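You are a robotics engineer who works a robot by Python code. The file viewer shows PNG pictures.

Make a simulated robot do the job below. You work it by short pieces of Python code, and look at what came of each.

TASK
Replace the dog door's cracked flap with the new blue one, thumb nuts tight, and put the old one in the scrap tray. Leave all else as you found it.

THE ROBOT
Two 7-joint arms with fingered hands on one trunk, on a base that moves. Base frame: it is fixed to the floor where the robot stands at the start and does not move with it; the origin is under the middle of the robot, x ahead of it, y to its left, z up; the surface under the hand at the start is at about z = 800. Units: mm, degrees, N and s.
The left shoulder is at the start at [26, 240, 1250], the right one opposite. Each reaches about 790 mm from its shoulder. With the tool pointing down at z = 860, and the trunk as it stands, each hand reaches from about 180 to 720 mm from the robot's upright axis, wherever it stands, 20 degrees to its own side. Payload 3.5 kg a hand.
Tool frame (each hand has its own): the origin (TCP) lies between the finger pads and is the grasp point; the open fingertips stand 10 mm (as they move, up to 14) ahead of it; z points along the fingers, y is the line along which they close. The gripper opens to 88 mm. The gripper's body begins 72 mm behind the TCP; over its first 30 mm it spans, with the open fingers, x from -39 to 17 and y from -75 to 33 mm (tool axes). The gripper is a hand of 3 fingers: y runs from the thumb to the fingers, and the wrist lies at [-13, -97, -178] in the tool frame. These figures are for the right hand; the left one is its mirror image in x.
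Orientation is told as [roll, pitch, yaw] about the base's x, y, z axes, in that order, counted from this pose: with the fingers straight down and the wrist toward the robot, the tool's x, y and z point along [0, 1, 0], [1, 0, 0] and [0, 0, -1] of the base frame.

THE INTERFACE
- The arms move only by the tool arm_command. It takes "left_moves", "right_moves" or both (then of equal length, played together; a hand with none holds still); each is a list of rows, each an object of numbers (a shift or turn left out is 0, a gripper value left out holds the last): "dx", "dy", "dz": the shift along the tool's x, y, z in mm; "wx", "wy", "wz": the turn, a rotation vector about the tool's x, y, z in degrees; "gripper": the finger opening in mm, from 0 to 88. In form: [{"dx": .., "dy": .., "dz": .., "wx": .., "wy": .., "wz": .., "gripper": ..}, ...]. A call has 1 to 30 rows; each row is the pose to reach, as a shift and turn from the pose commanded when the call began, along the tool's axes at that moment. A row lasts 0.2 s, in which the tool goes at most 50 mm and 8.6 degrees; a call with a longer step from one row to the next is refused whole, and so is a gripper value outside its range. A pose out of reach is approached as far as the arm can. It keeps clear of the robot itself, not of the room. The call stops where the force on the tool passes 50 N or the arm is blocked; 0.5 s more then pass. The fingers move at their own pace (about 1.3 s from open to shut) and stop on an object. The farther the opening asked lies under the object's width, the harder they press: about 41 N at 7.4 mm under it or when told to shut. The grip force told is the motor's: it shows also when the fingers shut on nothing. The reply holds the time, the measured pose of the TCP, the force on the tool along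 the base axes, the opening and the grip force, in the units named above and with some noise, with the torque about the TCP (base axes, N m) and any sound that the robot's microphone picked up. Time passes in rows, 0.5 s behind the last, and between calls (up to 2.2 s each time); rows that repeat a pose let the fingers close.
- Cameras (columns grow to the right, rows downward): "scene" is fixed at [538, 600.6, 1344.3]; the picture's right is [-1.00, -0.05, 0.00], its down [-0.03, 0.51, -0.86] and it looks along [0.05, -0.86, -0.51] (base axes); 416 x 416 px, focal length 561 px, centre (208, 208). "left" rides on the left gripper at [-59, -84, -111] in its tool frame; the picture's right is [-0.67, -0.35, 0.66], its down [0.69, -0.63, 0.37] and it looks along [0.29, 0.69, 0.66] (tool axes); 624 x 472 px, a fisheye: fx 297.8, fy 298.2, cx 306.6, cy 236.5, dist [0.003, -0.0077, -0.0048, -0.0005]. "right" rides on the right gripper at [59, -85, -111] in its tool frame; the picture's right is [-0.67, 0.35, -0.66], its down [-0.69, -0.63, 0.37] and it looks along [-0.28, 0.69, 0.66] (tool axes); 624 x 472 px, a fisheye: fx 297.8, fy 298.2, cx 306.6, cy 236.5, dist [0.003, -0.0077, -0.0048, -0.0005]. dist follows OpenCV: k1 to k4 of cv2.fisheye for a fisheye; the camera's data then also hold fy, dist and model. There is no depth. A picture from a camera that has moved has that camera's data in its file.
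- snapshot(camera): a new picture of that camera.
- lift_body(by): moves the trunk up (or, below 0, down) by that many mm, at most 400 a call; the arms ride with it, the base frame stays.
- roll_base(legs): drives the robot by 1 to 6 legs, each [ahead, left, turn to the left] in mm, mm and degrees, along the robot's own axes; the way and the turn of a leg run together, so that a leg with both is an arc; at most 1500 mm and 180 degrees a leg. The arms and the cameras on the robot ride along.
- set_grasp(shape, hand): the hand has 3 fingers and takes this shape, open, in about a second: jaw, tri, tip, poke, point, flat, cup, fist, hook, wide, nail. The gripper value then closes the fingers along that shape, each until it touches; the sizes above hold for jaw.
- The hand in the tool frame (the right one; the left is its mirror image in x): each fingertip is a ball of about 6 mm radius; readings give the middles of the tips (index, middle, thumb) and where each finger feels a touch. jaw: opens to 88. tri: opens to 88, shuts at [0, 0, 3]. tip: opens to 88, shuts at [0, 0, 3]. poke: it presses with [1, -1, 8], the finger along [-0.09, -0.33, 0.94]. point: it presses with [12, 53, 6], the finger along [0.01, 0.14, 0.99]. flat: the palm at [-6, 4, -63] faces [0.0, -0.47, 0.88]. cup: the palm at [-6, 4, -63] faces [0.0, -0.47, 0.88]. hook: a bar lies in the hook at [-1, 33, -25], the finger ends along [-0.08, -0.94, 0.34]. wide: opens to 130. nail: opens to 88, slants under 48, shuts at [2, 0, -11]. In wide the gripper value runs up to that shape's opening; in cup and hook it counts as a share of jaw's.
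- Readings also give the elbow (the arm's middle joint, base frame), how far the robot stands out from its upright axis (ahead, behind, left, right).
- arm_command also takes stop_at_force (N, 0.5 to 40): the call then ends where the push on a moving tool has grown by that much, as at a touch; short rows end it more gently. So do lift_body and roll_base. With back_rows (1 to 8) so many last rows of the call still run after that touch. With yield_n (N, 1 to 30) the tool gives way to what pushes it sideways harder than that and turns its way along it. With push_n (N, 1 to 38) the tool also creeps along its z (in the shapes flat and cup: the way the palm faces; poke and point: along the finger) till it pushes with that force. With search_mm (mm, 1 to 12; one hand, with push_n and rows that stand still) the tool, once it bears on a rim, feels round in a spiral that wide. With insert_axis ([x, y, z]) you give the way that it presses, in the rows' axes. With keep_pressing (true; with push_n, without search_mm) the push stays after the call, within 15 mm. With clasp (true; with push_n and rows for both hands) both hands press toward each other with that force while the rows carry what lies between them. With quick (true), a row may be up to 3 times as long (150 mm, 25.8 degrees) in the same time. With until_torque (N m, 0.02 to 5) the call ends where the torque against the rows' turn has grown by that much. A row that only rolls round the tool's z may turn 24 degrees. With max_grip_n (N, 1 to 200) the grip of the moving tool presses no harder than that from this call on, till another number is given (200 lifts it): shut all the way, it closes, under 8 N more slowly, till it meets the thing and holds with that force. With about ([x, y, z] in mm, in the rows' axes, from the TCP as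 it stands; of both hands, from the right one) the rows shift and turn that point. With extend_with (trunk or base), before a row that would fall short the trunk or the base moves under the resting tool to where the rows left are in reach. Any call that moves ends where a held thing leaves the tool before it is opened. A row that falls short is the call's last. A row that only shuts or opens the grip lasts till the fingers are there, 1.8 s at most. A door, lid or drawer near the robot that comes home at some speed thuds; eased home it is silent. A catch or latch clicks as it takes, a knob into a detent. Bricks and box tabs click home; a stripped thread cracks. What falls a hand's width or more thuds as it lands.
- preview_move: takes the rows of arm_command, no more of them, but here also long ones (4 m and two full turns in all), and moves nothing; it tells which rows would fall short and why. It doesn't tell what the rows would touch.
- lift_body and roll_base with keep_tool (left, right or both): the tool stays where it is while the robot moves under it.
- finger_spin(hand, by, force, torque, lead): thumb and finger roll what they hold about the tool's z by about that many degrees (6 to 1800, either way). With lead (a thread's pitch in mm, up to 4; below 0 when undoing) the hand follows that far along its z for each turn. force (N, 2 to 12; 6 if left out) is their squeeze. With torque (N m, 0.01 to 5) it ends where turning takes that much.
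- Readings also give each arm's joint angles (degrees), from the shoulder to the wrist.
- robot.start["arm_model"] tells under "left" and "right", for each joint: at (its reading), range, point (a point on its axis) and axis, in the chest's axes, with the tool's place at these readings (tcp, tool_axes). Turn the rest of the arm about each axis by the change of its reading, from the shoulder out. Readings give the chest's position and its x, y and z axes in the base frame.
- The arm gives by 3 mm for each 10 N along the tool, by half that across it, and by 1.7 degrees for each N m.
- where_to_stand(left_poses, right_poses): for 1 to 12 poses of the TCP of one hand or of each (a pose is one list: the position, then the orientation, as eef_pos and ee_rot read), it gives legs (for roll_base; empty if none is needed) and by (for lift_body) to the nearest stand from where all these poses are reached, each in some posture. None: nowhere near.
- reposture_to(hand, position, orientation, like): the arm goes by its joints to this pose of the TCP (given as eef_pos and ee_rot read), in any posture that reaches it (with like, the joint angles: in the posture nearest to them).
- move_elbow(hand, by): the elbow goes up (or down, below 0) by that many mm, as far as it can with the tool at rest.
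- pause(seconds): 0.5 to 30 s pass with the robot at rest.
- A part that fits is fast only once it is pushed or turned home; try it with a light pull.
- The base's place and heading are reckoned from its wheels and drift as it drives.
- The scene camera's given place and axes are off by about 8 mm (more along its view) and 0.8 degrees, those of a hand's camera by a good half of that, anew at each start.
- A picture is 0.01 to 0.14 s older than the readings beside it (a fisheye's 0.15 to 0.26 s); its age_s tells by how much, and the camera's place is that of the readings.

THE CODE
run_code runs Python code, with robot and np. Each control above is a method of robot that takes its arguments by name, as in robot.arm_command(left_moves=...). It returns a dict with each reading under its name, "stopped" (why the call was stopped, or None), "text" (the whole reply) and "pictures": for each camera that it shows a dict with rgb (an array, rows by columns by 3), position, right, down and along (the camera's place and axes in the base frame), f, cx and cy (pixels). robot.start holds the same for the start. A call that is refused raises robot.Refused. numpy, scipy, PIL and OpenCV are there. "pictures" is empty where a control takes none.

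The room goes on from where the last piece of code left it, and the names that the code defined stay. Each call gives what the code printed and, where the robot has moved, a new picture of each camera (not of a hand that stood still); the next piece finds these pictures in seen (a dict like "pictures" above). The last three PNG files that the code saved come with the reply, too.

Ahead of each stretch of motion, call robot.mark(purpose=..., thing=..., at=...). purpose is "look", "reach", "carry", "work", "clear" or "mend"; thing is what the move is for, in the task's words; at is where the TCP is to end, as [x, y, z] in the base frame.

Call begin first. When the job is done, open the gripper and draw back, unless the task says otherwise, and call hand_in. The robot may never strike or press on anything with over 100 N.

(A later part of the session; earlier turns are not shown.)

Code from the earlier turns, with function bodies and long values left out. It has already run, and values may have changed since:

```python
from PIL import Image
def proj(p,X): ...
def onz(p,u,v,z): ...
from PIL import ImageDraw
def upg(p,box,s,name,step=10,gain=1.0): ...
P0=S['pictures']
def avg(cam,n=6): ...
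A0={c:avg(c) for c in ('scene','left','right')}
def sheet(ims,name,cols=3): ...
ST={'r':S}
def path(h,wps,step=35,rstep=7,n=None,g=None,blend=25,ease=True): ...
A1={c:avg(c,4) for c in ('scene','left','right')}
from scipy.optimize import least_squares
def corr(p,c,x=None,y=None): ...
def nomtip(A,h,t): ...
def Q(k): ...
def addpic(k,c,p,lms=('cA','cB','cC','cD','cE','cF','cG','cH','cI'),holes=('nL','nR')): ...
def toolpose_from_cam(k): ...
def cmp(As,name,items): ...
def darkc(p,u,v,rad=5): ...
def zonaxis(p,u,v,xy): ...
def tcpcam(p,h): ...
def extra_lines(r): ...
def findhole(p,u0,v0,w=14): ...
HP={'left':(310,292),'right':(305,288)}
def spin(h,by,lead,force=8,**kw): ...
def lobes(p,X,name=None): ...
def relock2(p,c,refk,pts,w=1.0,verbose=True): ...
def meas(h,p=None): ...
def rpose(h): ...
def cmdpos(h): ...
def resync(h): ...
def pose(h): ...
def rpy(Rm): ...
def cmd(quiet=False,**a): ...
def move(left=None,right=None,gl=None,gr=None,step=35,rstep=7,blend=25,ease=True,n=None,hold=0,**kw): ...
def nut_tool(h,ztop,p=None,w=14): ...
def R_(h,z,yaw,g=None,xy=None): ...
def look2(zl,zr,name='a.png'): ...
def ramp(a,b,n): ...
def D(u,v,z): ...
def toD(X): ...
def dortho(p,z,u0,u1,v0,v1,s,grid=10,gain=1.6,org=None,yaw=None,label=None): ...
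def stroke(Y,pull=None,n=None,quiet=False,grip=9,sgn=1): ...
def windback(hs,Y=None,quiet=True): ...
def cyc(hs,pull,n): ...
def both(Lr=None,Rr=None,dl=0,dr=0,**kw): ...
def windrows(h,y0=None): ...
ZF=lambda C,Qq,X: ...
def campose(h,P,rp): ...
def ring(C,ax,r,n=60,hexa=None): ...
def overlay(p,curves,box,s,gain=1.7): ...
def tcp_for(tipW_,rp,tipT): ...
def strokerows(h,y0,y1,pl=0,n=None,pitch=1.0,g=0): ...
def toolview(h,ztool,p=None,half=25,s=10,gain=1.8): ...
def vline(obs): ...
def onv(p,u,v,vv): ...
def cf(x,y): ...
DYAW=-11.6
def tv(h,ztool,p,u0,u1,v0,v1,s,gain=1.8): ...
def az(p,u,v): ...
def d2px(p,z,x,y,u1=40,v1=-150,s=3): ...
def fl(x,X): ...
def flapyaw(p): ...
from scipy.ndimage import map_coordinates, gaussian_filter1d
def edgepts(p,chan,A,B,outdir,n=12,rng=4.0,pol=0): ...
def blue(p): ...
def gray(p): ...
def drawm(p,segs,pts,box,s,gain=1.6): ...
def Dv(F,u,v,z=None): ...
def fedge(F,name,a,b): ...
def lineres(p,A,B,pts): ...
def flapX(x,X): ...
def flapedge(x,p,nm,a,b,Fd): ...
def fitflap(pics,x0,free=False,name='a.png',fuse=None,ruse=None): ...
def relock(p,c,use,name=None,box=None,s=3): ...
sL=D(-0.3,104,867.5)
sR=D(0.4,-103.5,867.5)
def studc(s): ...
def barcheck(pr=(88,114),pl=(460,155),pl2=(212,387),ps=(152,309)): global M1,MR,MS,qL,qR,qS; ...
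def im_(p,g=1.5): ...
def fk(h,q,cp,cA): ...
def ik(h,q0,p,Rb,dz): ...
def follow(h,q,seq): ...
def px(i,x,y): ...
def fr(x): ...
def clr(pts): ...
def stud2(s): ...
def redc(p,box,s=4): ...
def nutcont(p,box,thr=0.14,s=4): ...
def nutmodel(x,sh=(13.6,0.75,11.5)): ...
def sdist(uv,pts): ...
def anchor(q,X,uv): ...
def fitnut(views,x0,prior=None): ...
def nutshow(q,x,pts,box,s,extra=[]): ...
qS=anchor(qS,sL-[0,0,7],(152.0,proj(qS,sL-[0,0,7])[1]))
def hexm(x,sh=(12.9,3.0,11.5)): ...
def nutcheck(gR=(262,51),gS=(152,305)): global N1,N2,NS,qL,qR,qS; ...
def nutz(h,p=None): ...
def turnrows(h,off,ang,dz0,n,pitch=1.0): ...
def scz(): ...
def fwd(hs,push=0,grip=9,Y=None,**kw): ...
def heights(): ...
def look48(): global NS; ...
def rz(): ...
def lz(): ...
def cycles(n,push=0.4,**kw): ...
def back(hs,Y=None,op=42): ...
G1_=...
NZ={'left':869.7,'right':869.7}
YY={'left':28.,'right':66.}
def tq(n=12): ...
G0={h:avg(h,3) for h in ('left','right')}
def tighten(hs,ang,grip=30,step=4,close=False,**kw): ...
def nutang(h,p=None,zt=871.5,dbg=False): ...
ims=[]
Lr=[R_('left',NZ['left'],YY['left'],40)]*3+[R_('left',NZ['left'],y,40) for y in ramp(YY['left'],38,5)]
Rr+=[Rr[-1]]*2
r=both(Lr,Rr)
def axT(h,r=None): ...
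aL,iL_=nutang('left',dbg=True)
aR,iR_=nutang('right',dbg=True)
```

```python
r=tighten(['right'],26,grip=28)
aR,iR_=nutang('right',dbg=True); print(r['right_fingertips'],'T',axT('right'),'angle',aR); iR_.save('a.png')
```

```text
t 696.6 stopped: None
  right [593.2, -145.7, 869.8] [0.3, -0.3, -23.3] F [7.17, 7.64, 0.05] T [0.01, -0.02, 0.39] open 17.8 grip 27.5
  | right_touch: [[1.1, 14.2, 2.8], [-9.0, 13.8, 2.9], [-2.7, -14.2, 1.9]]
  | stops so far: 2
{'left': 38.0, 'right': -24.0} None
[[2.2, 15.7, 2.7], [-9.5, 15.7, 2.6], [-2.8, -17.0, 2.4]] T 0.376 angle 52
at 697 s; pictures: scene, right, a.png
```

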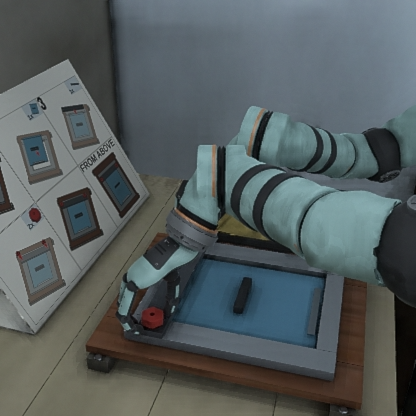

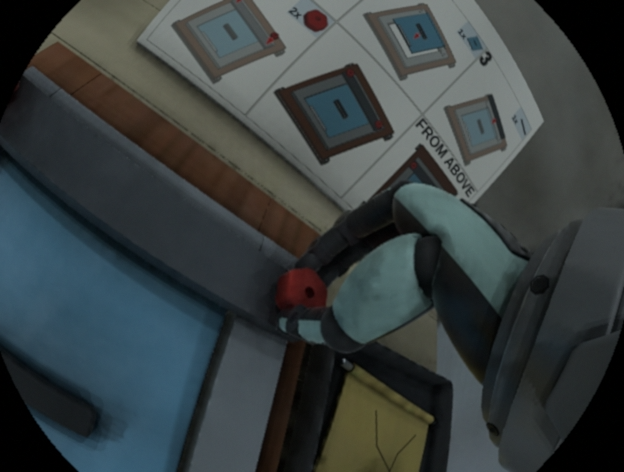

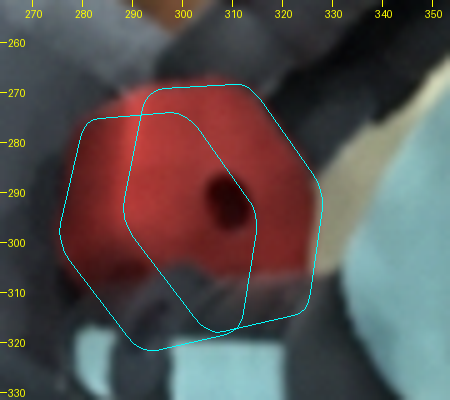

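```python
r=tighten(['left'],40,grip=17,step=5,close=True)
aL,iL_=nutang('left',dbg=True); print(r['left_fingertips'],'T',axT('left'),'angle',aL,'right T',axT('right')); iL_.save('a.png')
```

```text
t 700.5 stopped: None
  left [636.1, 57.8, 868.6] [0.0, 0.0, -1.8] F [-0.16, 3.06, 0.33] T [0.0, -0.03, 0.18] open 20.3 grip 16.5
  | left_touch: [[-5.2, 12.8, 2.9], [6.7, 9.9, 2.9], [-2.4, -15.1, 2.8]]
  | right_touch: [[0.9, 14.8, 3.3], [-8.8, 12.8, 2.9], [-1.0, -13.6, 1.9]]
  | stops so far: 2
{'left': -2.0, 'right': -24.0} None
[[-5.0, 17.1, 3.9], [8.7, 13.6, 2.0], [-2.9, -18.4, 2.0]] T 0.185 angle 15 right T 0.398
at 701 s; pictures: scene, left, a.png
```

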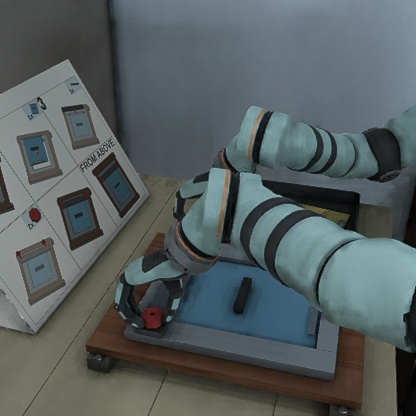

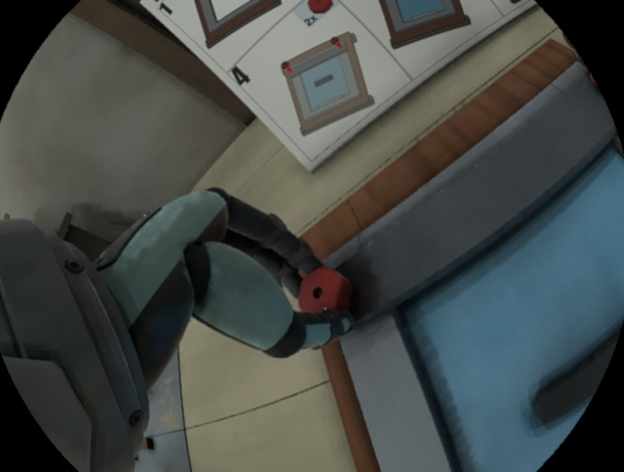

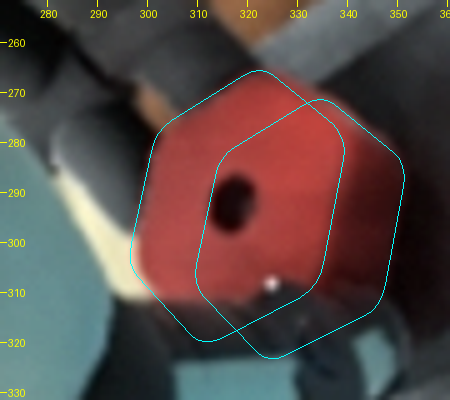

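```python
def tighten2(ang,step=4.5,**kw):
    a={}; n=int(np.ceil(max(ang.values())/step))
    for h,an in ang.items():
        rows=[R_(h,NZ[h],y) for y in ramp(YY[h],YY[h]-an,n)]; a[h+'_moves']=rows+[rows[-1]]*2; YY[h]-=an
    r=cmd(**a,**kw); ims=[]
    for h in ang:
        an,im=nutang(h,dbg=True); ims.append(im); print(h,r[h+'_fingertips'],'T',axT(h),'angle',an)
    sheet(ims,'a.png',2); return r
r=tighten2({'left':32,'right':18})
```

```text
t 703.4 stopped: None
  left [637.1, 58.0, 870.0] [0.2, -0.2, -33.8] F [7.18, 4.85, -0.03] T [-0.01, -0.02, 0.11] open 19.4 grip 16.5
  right [591.4, -149.8, 869.6] [-0.2, -0.4, -42.1] F [-8.06, -3.01, -0.26] T [-0.01, 0.01, 0.16] open 17.4 grip 27.8
  | left_touch: [[-4.2, 14.8, 3.3], [6.5, 10.1, 2.7], [1.2, -12.8, 0.8]]
  | right_touch: [[5.9, 13.5, 4.2], [-7.9, 10.1, 2.0], [0.2, -13.7, 1.8]]
  | stops so far: 2
left [[-4.3, 17.6, 2.5], [8.7, 13.6, 2.0], [4.0, -15.7, 0.6]] T 0.107 angle 35
right [[6.5, 16.7, 3.9], [-11.0, 13.4, 2.4], [-1.6, -17.1, 2.0]] T 0.148 angle 56
at 703 s; pictures: scene, right, left, a.png
```

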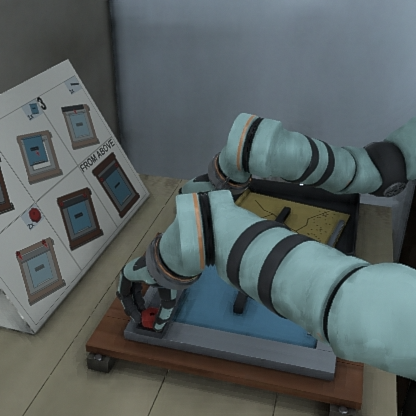

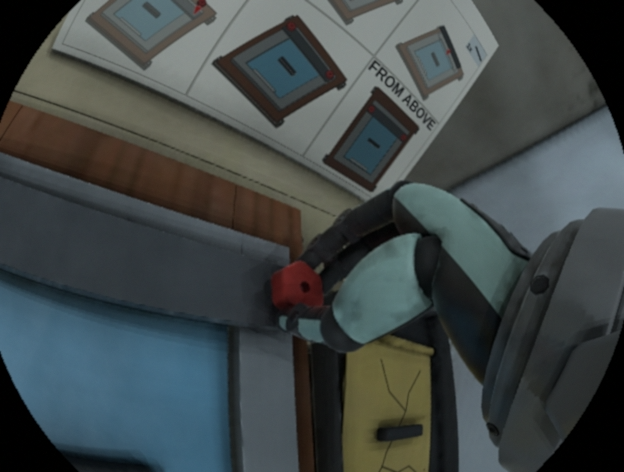

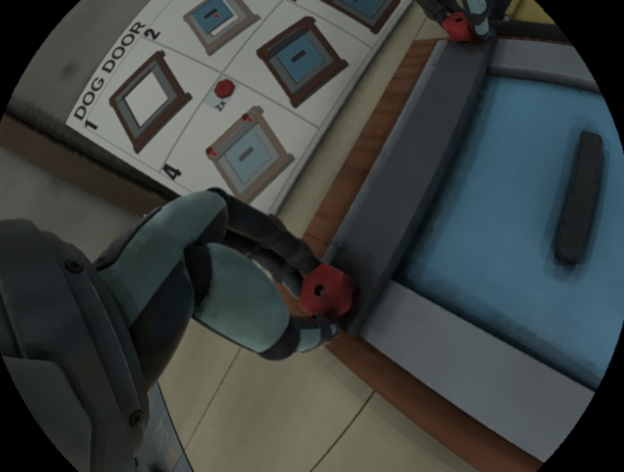

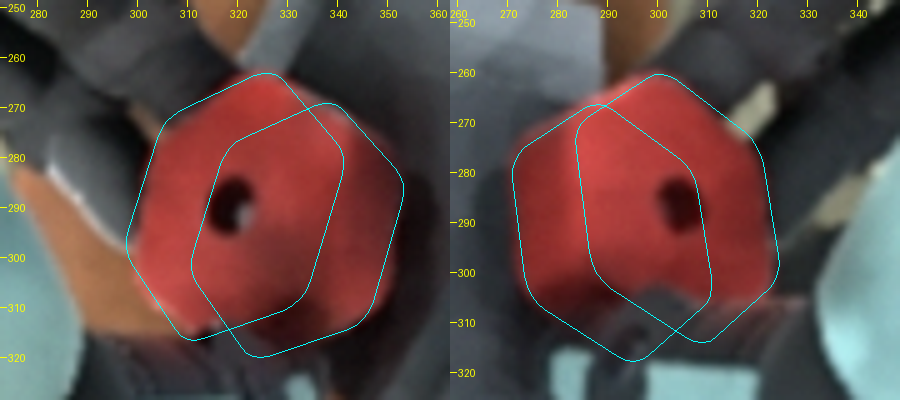

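```python
for nm in ('P0','A0','A1','A2','A3','A4','A5','A6','A7'):
    G=globals()[nm]; s=nm+' '+str(list(G))
    if 'scene' in G:
        p=G['scene']; c=darkc(p,151.7,313.6,3); s+=f" left px {np.round(c,2)} z {zonaxis(qS,*c,sL[:2]).round(2)}"
        uv=proj(qS,[*sR[:2],871.5]); c=darkc(p,*uv,2); s+=f" right px {np.round(c,2)}"
    print(s)
NS=avg('scene',16); c=darkc(NS,151.7,313.6,3); print('now',np.round(c,2),zonaxis(qS,*c,sL[:2]).round(2))
def nutang2(p,h,s,dbg=True):
    q=corr(p,h); uv=proj(q,[*s[:2],871.5]); c=findhole(p,*uv,w=5); c=darkc(p,*c,4); X=onz(q,*c,871.5)
    rad=int(np.linalg.norm(proj(q,X+[0,0,-14])-c)+np.linalg.norm(proj(q,X+14*np.array(q['right']))-c))+6
    box=(int(c[0])-rad,int(c[1])-rad,int(c[0])+rad,int(c[1])+rad); pts=nutcont(p,box,0.2); best=[]
    for ph in np.arange(0,60,1.):
        M=hexm([*X,0,0,ph],(12.9,4.0,10.8)); d=sdist(proj(q,np.vstack(M[:2])),pts)
        best.append(min(np.sum(np.minimum((d-o)**2,1.0)) for o in (-.9,-.6,-.3,0,.3,.6)))
    ph=int(np.argmin(best)); return ph,overlay(q,hexm([*X,0,0,ph],(12.9,4.0,10.8))[:2],box,400/(2*rad),1.6)
o=[nutang2(A1['left'],'left',sL),nutang2(A1['right'],'right',sR),nutang2(A1['left'],'left',sR),nutang2(A1['right'],'right',sL)]
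print([a for a,_ in o]); sheet([i for _,i in o]+[upg(A0['scene'],(130,295,175,335),9,None,10,1.4),upg(NS,(130,295,175,335),9,None,10,1.4)],'a.png',4)
```

```text
P0 ['scene', 'right', 'left'] left px [151.67 313.66] z [634.44  55.82 871.68] right px [196.69 229.39]
A0 ['scene', 'left', 'right', 'r'] left px [151.67 313.68] z [634.45  55.82 871.65] right px [196.72 229.41]
A1 ['scene', 'left', 'right', 'r'] left px [151.7  313.69] z [634.41  55.81 871.63] right px [196.68 229.39]
A2 ['scene', 'left', 'right', 'r'] left px [151.67 313.64] z [634.44  55.82 871.71] right px [199.64 229.2 ]
A3 ['scene', 'left', 'right', 'r'] left px [151.54 313.49] z [634.6   55.84 871.98] right px [198.  227.7]
A4 ['scene', 'left', 'right', 'r'] left px [151.61 312.35] z [634.44  55.82 873.86] right px [195.47 230.94]
A5 ['scene', 'left', 'right', 'r'] left px [153.18 312.7 ] z [632.5   55.47 873.1 ] right px [198.02 232.52]
A6 ['scene', 'left', 'right', 'r'] left px [149.63 312.22] z [636.88  56.27 874.32] right px [198.5  229.42]
A7 ['scene', 'left', 'right', 'r'] left px [153.44 312.91] z [632.2   55.41 872.72] right px [199.84 230.58]
now [151.82 313.51] [634.25  55.78 871.92]
[49, 51, 57, 43]
at 703 s; pictures: a.png
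```

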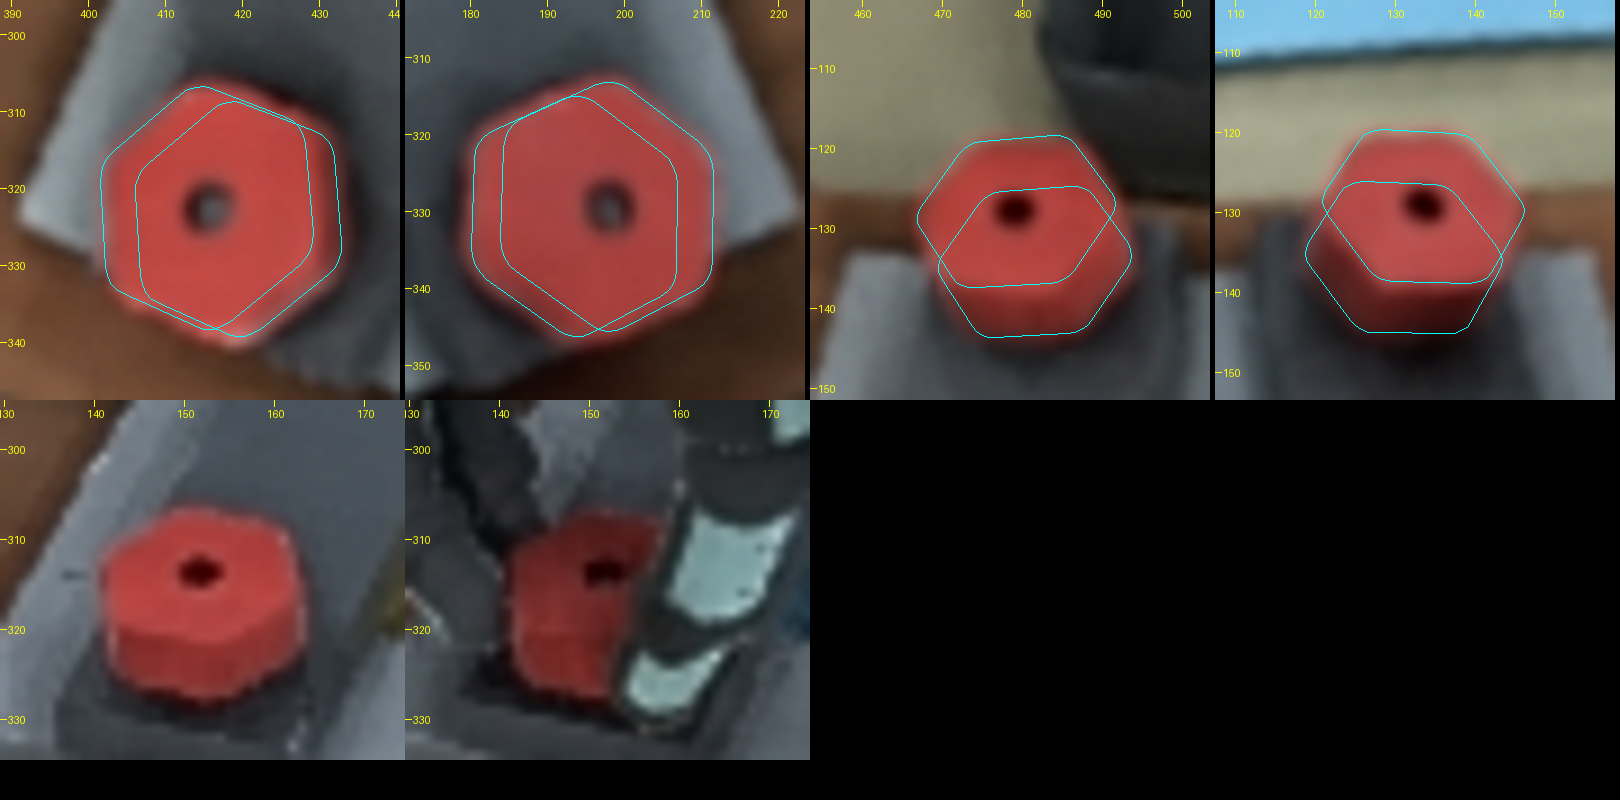

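```python
r=cmd(right_moves=[dict(gripper=42)],quiet=True)
print('right angle',nutang('right'))
r=tighten2({'left':22},step=4,max_grip_n=21)
```

```text
right angle 55
t 707.5 stopped: None
  left [639.6, 60.6, 869.9] [0.2, -0.2, -55.3] F [11.34, 7.46, 0.49] T [0.02, -0.05, 0.29] open 18.6 grip 20.8
  | left_touch: [[-2.4, 15.3, 2.6], [6.3, 8.5, 3.6], [-3.1, -12.3, 1.6]]
  | stops so far: 2
left [[-2.9, 17.8, 3.2], [8.9, 10.7, 3.4], [-2.7, -15.7, 2.4]] T 0.274 angle 51
at 707 s; pictures: scene, right, left, a.png
```

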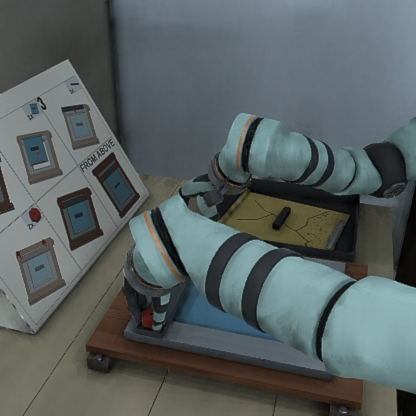

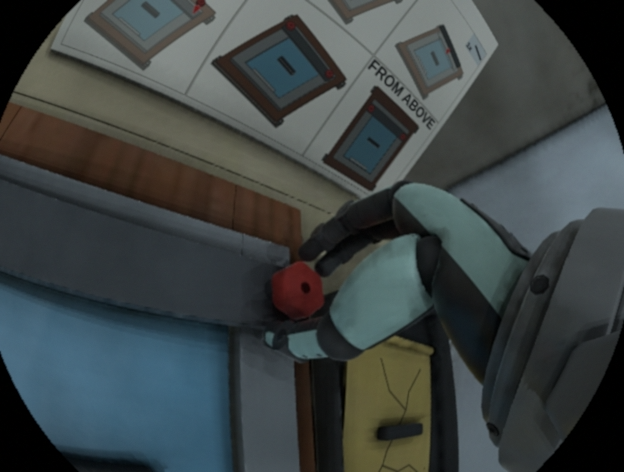

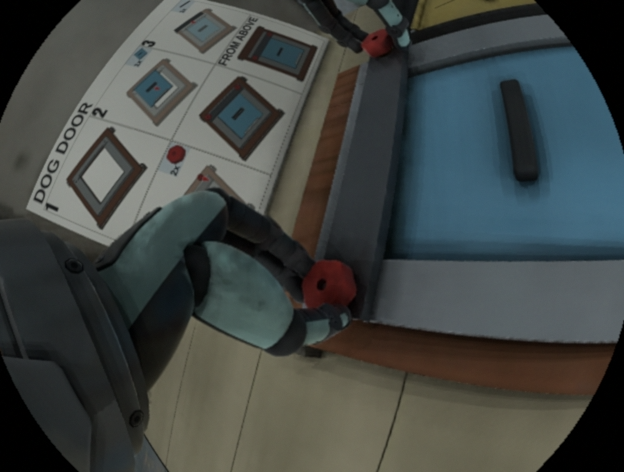

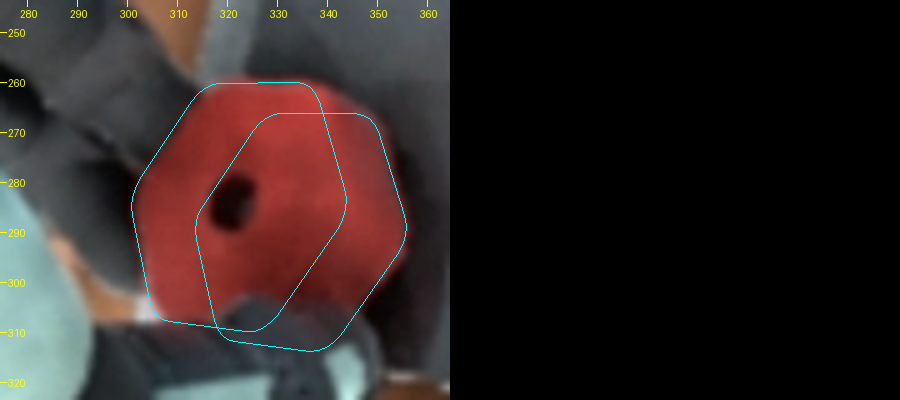

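```python
robot.mark(purpose='clear',thing='left thumb nut',at=[540,240,965])
r=cmd(left_moves=[dict(gripper=44)],quiet=True); print('left angle',nutang('left'),r['left_eef_pos'],r['left_ft_force'])
p0,Ra=pose('left')
Lr=path('left',[([p0[0],p0[1]+3,925],[0,0,-52]),([540,240,965],[0,0,-40])],step=30,blend=25,g=50)
pc,Rc=pose('right'); Rr=[R_('right',NZ['right'],y,42) for y in ramp(YY['right'],60,9)]; Rr[-1]['gripper']=36.; YY['right']=60.
r=both(Lr,Rr,dr=3); print(r['left_elbow'],r['right_elbow'])
NS=avg('scene',24); c=darkc(NS,151.7,313.6,3); print('left nut',np.round(c,2),zonaxis(qS,*c,sL[:2]).round(2))
c=darkc(NS,196.7,229.4,2); print('right px',np.round(c,2),'angle',nutang('right'))
N2=avg('left',6); aL,im=nutang2(N2,'left',sL); print('left angle',aL)
sheet([upg(A0['scene'],(130,295,175,335),9,None,10,1.4),upg(NS,(130,295,175,335),9,None,10,1.4),im,upg(A0['scene'],(180,215,215,250),11,None,10,1.4),upg(NS,(180,215,215,250),11,None,10,1.4)],'a.png',3)
```

```text
left angle 55 [639.1, 60.2, 870.2] [0.3, -0.9, 0.2]
t 713.3 stopped: None
  left [540.6, 240.9, 964.6] [0.2, -0.1, -40.0] F [-0.1, -0.6, 1.3] T [-0.03, -0.04, -0.02] open 48.4 grip 0.1
  right [592.6, -148.5, 870.9] [-0.3, -0.1, 60.0] F [-0.1, 0.2, 1.0] T [-0.04, 0.01, 0.0] open 34.5 grip 0.1
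  | stops so far: 2
[242.8, 486.9, 1166.5] [297.3, -362.2, 997.9]
left nut [151.61 313.82] [634.53  55.83 871.42]
right px [196.64 229.55] angle 48
left angle 7
at 713 s; pictures: scene, right, left, a.png
```

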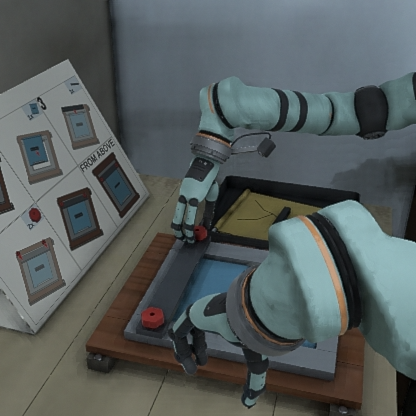

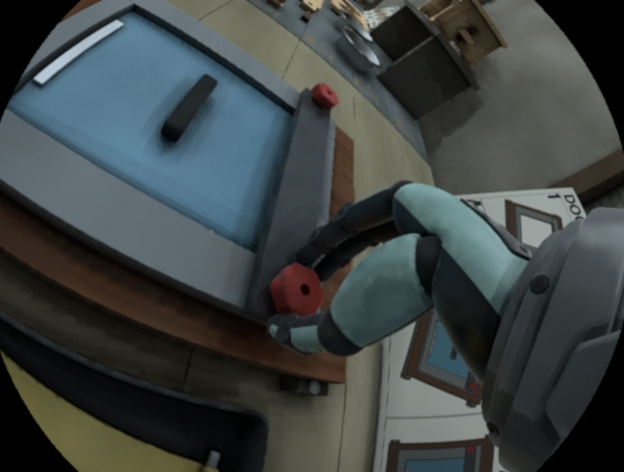

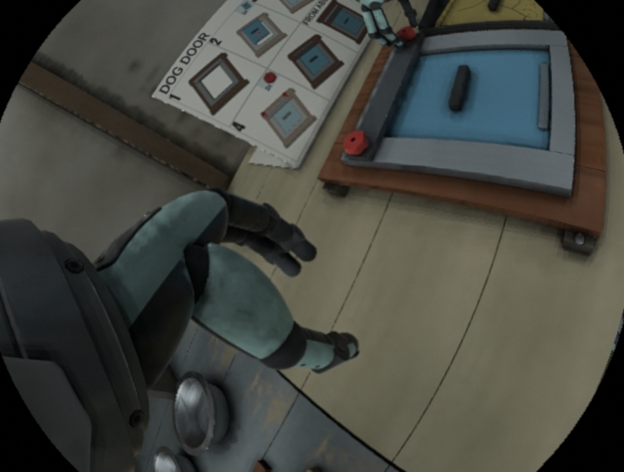

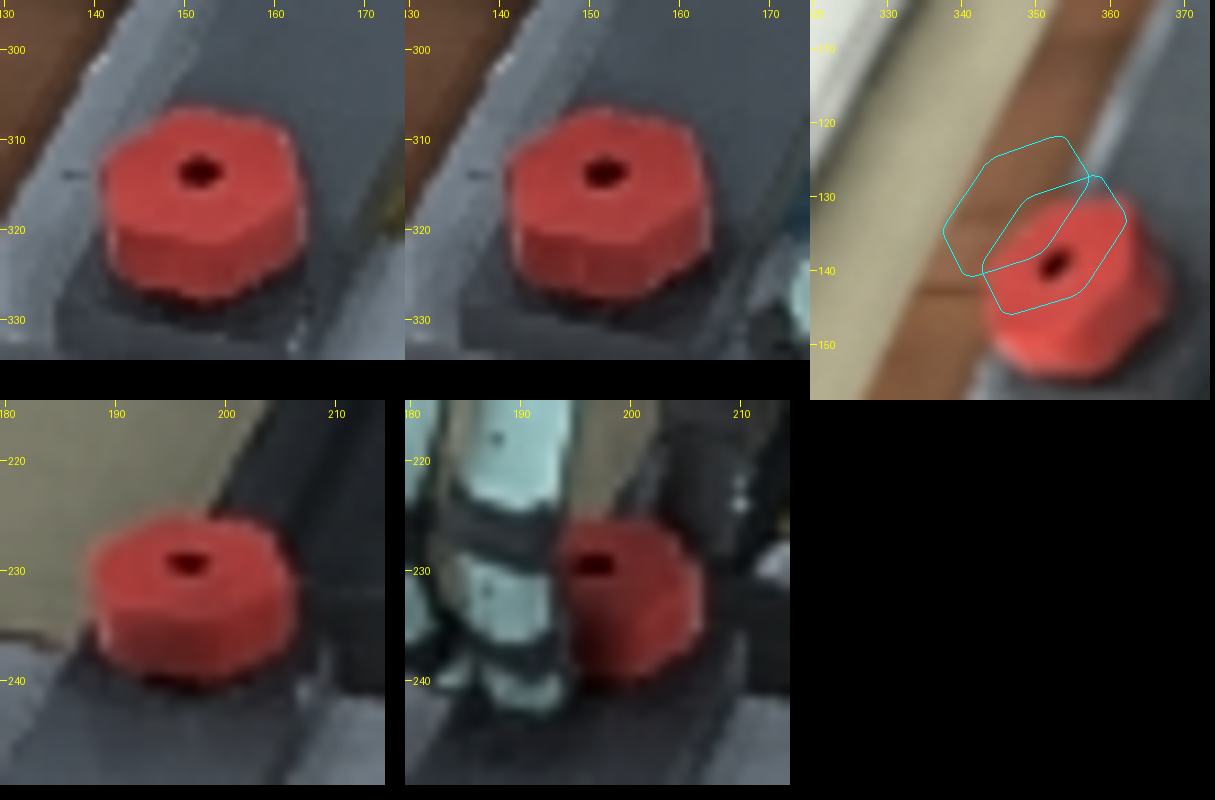

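```python
REF=np.mean([G['scene']['rgb'].astype(np.float32) for G in (P0,A0,A1)],0); CUR=NS['rgb'].astype(np.float32)
def shift(box,mask=None):
    ys,xs=np.mgrid[box[1]:box[3],box[0]:box[2]]; a=REF[ys,xs]
    def f(z):
        b=np.stack([map_coordinates(CUR[...,k],[ys+z[1],xs+z[0]],order=3,mode='nearest') for k in range(3)],-1); return (b*z[2]+z[3]-a).ravel()
    return least_squares(f,[0,0,1,0],loss='soft_l1',f_scale=5,diff_step=None).x.round(2)
for nm,b in (('left nut',(139,304,165,330)),('left hole',(147,310,157,318)),('bar/frame corner',(120,322,150,345)),('wood corner',(82,340,115,375)),('sign',(20,180,110,260)),('frame far',(140,275,165,300))): print(nm,shift(b))
def angscene(p,s):
    q=dict(qS); q['rgb']=p['rgb']; c=darkc(p,*proj(q,[*s[:2],871.5]),3); X=onz(q,*c,871.5); box=(int(c[0])-16,int(c[1])-12,int(c[0])+16,int(c[1])+19); pts=nutcont(q,box,0.12); best=[]
    for ph in np.arange(0,60,1.):
        M=hexm([*X,0,0,ph],(12.9,4.0,10.8)); d=sdist(proj(q,np.vstack(M[:2])),pts); best.append(np.var(d))
    return int(np.argmin(best))
print('angles left: start',angscene(A0['scene'],sL),'now',angscene(NS,sL))
W=Image.fromarray(np.clip(128+3*(CUR-REF),0,255).astype(np.uint8)).crop((110,270,200,350)).resize((900,800),Image.BICUBIC); W.save('a.png')
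```

```text
left nut [-0.02  0.04  1.04  0.46]
left hole [-0.02  0.07  1.05 -0.47]
bar/frame corner [-0.01 -0.09  0.98  1.88]
wood corner [ 0.    0.03  1.04 -0.77]
sign [0.   0.   0.99 0.95]
frame far [-0.    0.01  1.06 -1.5 ]
angles left: start 45 now 46
at 713 s; pictures: a.png
```

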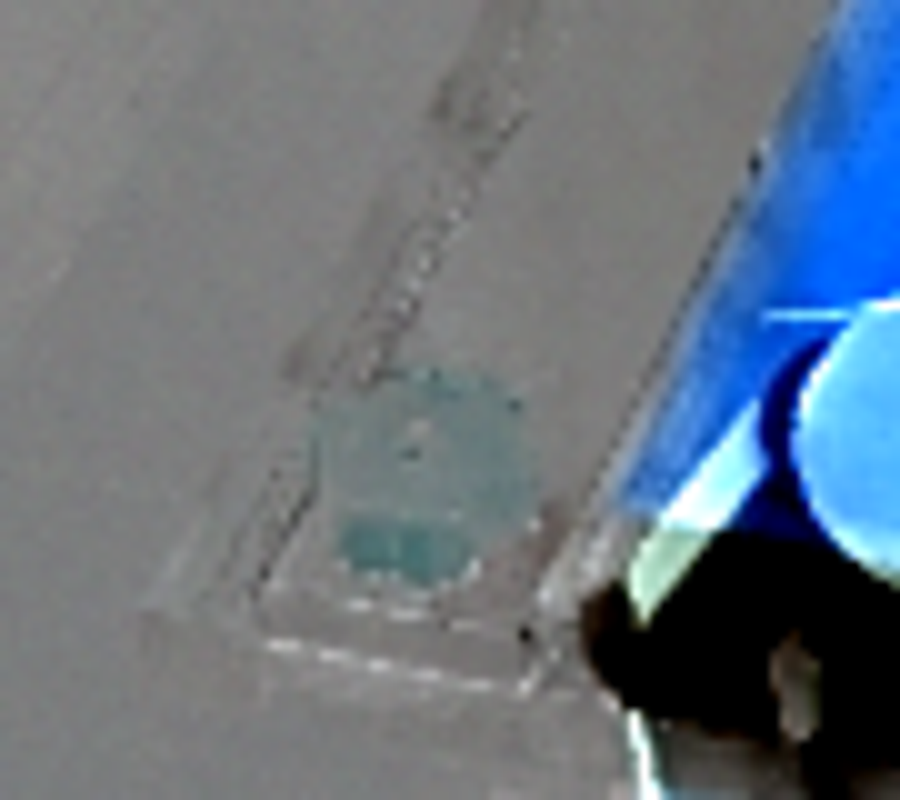

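```python
def redmask(I): return (I[...,0]-np.maximum(I[...,1],I[...,2]))/(I.sum(2)+25)
box=(184,220,212,246)
def up_(a,s=22): return Image.fromarray(np.clip(a[box[1]:box[3],box[0]:box[2]],0,255).astype(np.uint8)).resize(((box[2]-box[0])*s,(box[3]-box[1])*s),Image.BICUBIC)
A_,B_=redmask(REF)*700,redmask(CUR)*700
N1=avg('right',8); aR,im=nutang('right',N1,dbg=True)
# the right camera also sees the left nut, whose angle is known: compare both in one picture
q=corr(N1,'right'); cR=findhole(N1,306,289); cL=darkc(N1,326,95,3)
XR_=onz(q,*cR,871.6); XL_=zonaxis(q,*cL,sL[:2])
o1=dortho(q,871.6,-20,20,-20,20,14,100,2.2,org=XR_[:2],yaw=DYAW)
qa1=corr(A1['right'],'right'); X0_=onz(qa1,*darkc(A1['right'],198,329,5),871.6); o2=dortho(qa1,871.6,-20,20,-20,20,14,100,1.5,org=X0_[:2],yaw=DYAW)
for o_ in (o1,o2):
    d=ImageDraw.Draw(o_); H=hexm([0,0,0,0,0,0],(12.9,4,10.8))[0]; d.line([(280-y*14,280-x*14) for x,y,_ in H],fill='cyan')
sheet([up_(np.stack([A_,B_,B_],-1)),o1,o2],'a.png',3); print(aR)
```

```text
49
at 713 s; pictures: a.png
```

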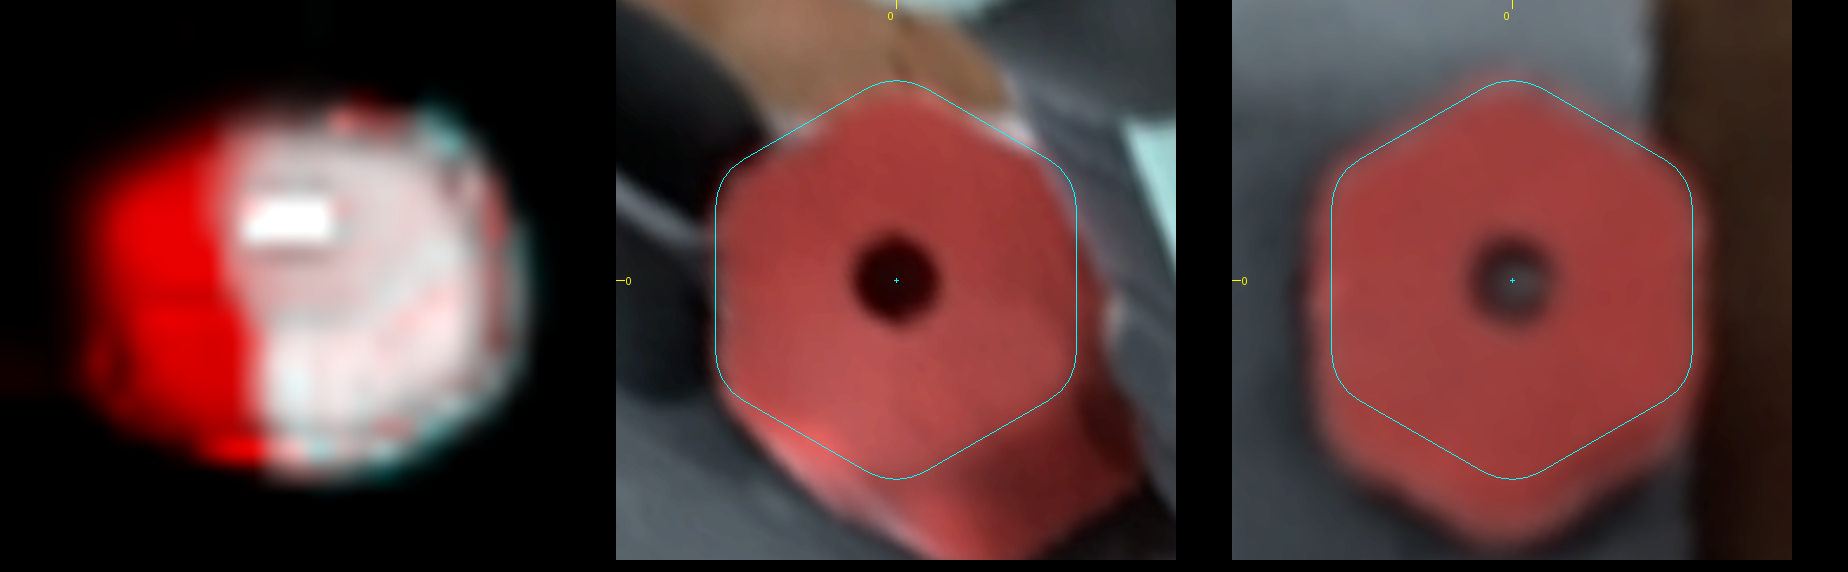

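```python
r=ST['r']; q=np.array(r['right_joint angles'])
follow('right',q,[([592.7,-148,920],[0,0,58],0),([570,-130,965],[0,0,60],0)])
follow('right',q,[([592.7,-148,920],[0,0,58],0),([580,-110,965],[0,0,70],0)])
follow('right',q,[([592.7,-148,920],[0,0,60],0),([592,-140,975],[0,0,60],0)])
```

```text
right [592.7, -148, 920] 0 q [ 57.  39. -28.  81.  97. -89.   3.] elbow [ 310. -371. 1022.] wrist [ 552. -237. 1098.] err 0.0
right [570, -130, 965] 0 q [ 61.  42. -29.  89. 102. -93.  11.] elbow [ 316. -379. 1041.] wrist [ 533. -220. 1143.] err 0.0
right [592.7, -148, 920] 0 q [ 57.  39. -28.  81.  97. -89.   3.] elbow [ 310. -371. 1022.] wrist [ 552. -237. 1098.] err 0.0
right [580, -110, 965] 0 q [ 64.  37. -30.  80. 107. -97.  -0.] elbow [ 332. -352. 1047.] wrist [ 559. -205. 1143.] err 0.0
right [592.7, -148, 920] 0 q [ 58.  39. -28.  80.  98. -90.   0.] elbow [ 311. -370. 1022.] wrist [ 555. -238. 1098.] err 0.0
right [592, -140, 975] 0 q [ 64.  41. -29.  82. 104. -95.   7.] elbow [ 325. -371. 1052.] wrist [ 555. -230. 1153.] err 0.0
at 713 s; pictures: none, as the robot has not moved
```

```python
robot.mark(purpose='clear',thing='right thumb nut',at=[575,-95,985])
r=move(right=[([592.7,-148,925],[0,0,62]),([575,-95,985],[0,0,68])],gr=48,step=22,blend=20)
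print(r['right_elbow'])
NS=avg('scene',24); N1=avg('right',4); N2=avg('left',4); CUR=NS['rgb'].astype(np.float32)
for nm,b in (('left nut',(139,304,165,330)),('right nut',(186,223,208,242)),('wood corner',(82,340,115,375)),('sign',(20,180,110,260)),('tray',(222,170,300,192))): print(nm,shift(b))
sheet([upg(A0['scene'],(60,150,416,416),2.5,None,50,1.3),upg(NS,(60,150,416,416),2.5,None,50,1.3)],'a.png',2)
sheet([upg(N1,(0,0,624,472),1.5,None,100,1.6),upg(N2,(0,0,624,472),1.5,None,100,1.6)],'b.png',2)
```

```text
t 716.2 stopped: None
  right [574.6, -94.2, 983.7] [-0.3, 0.0, 67.7] F [0.4, -0.1, -0.3] T [0.01, 0.03, 0.0] open 46.6 grip 0.0
  | stops so far: 2
[331.5, -349.6, 1054.7]
left nut [-0.05  0.04  1.04  0.56]
right nut [ 0.2   0.06  1.02 -0.04]
wood corner [ 0.   -0.    1.05 -0.87]
sign [0.   0.   0.99 1.31]
tray [ 0.41 -0.26  1.01  7.18]
at 716 s; pictures: scene, right, a.png, b.png
```

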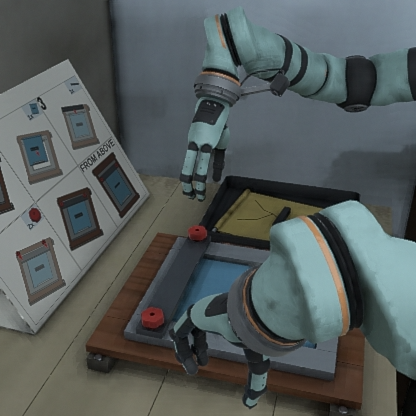

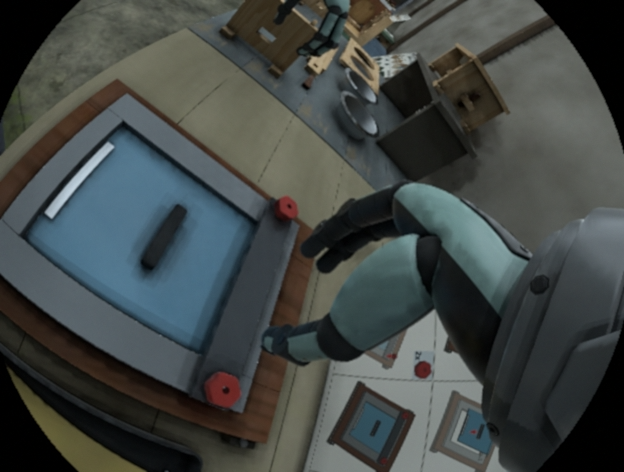

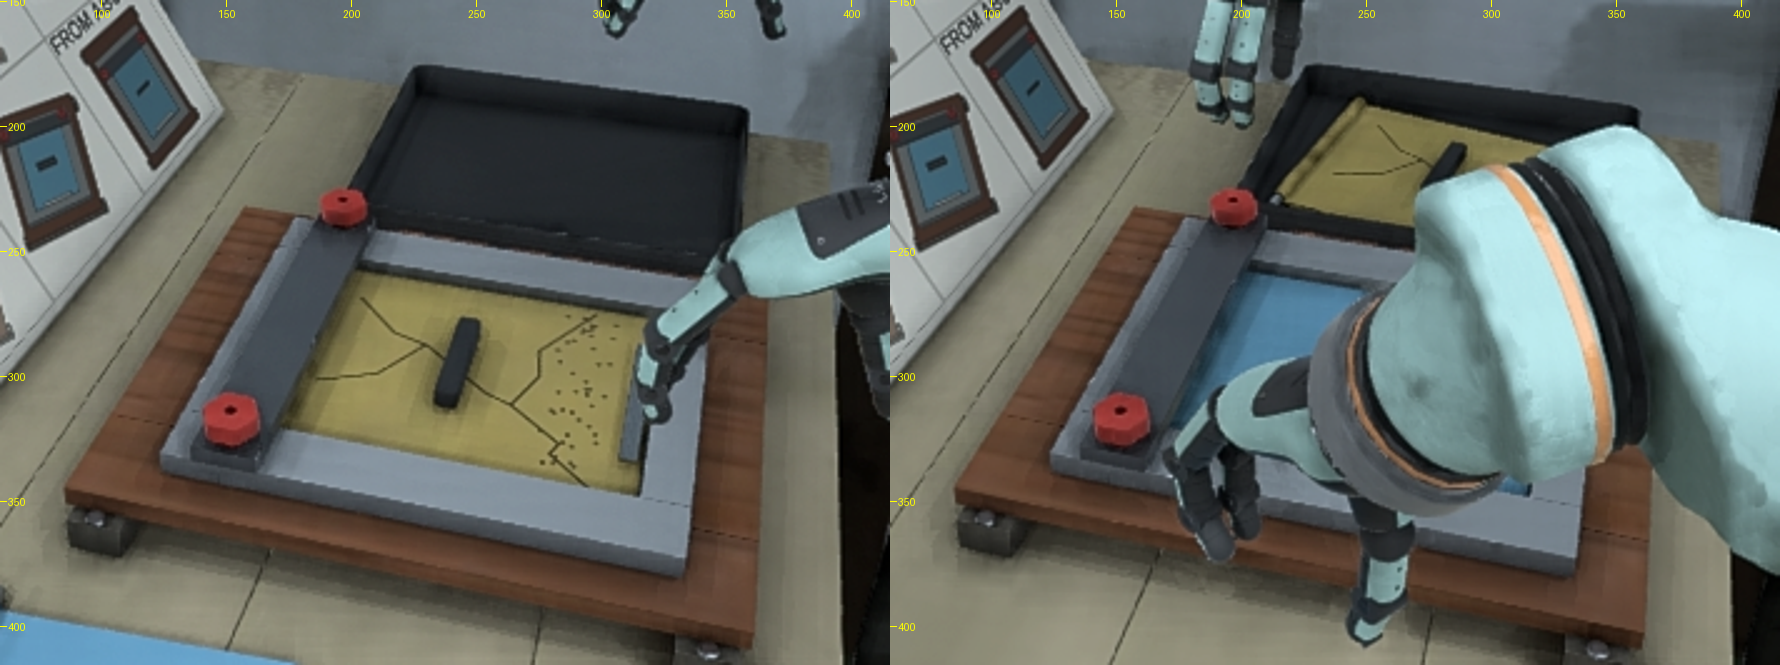

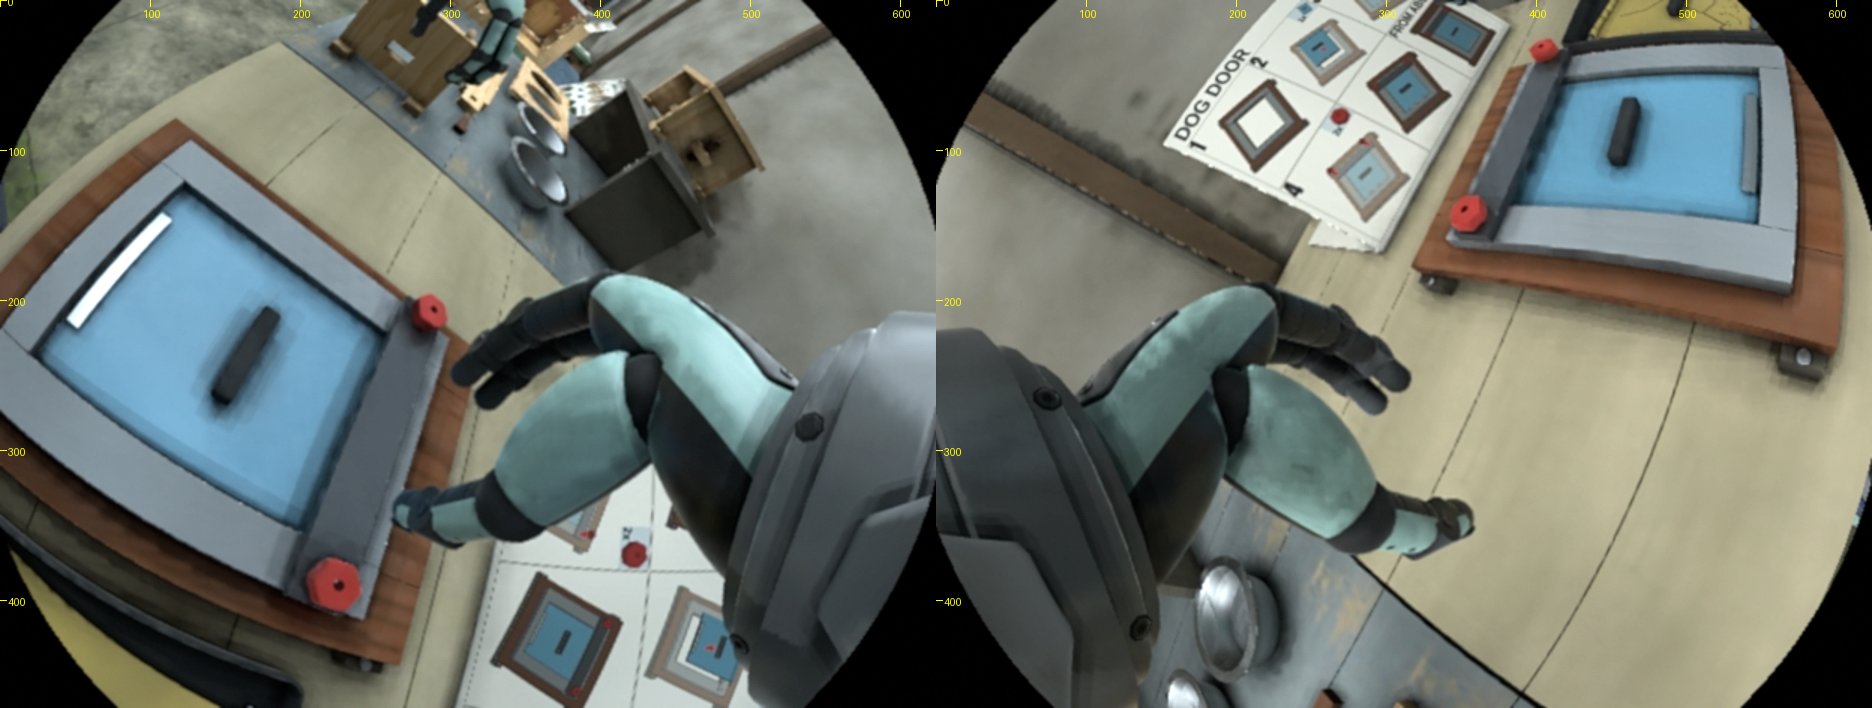

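Request:
hand_in()

```text
Handed in.
```

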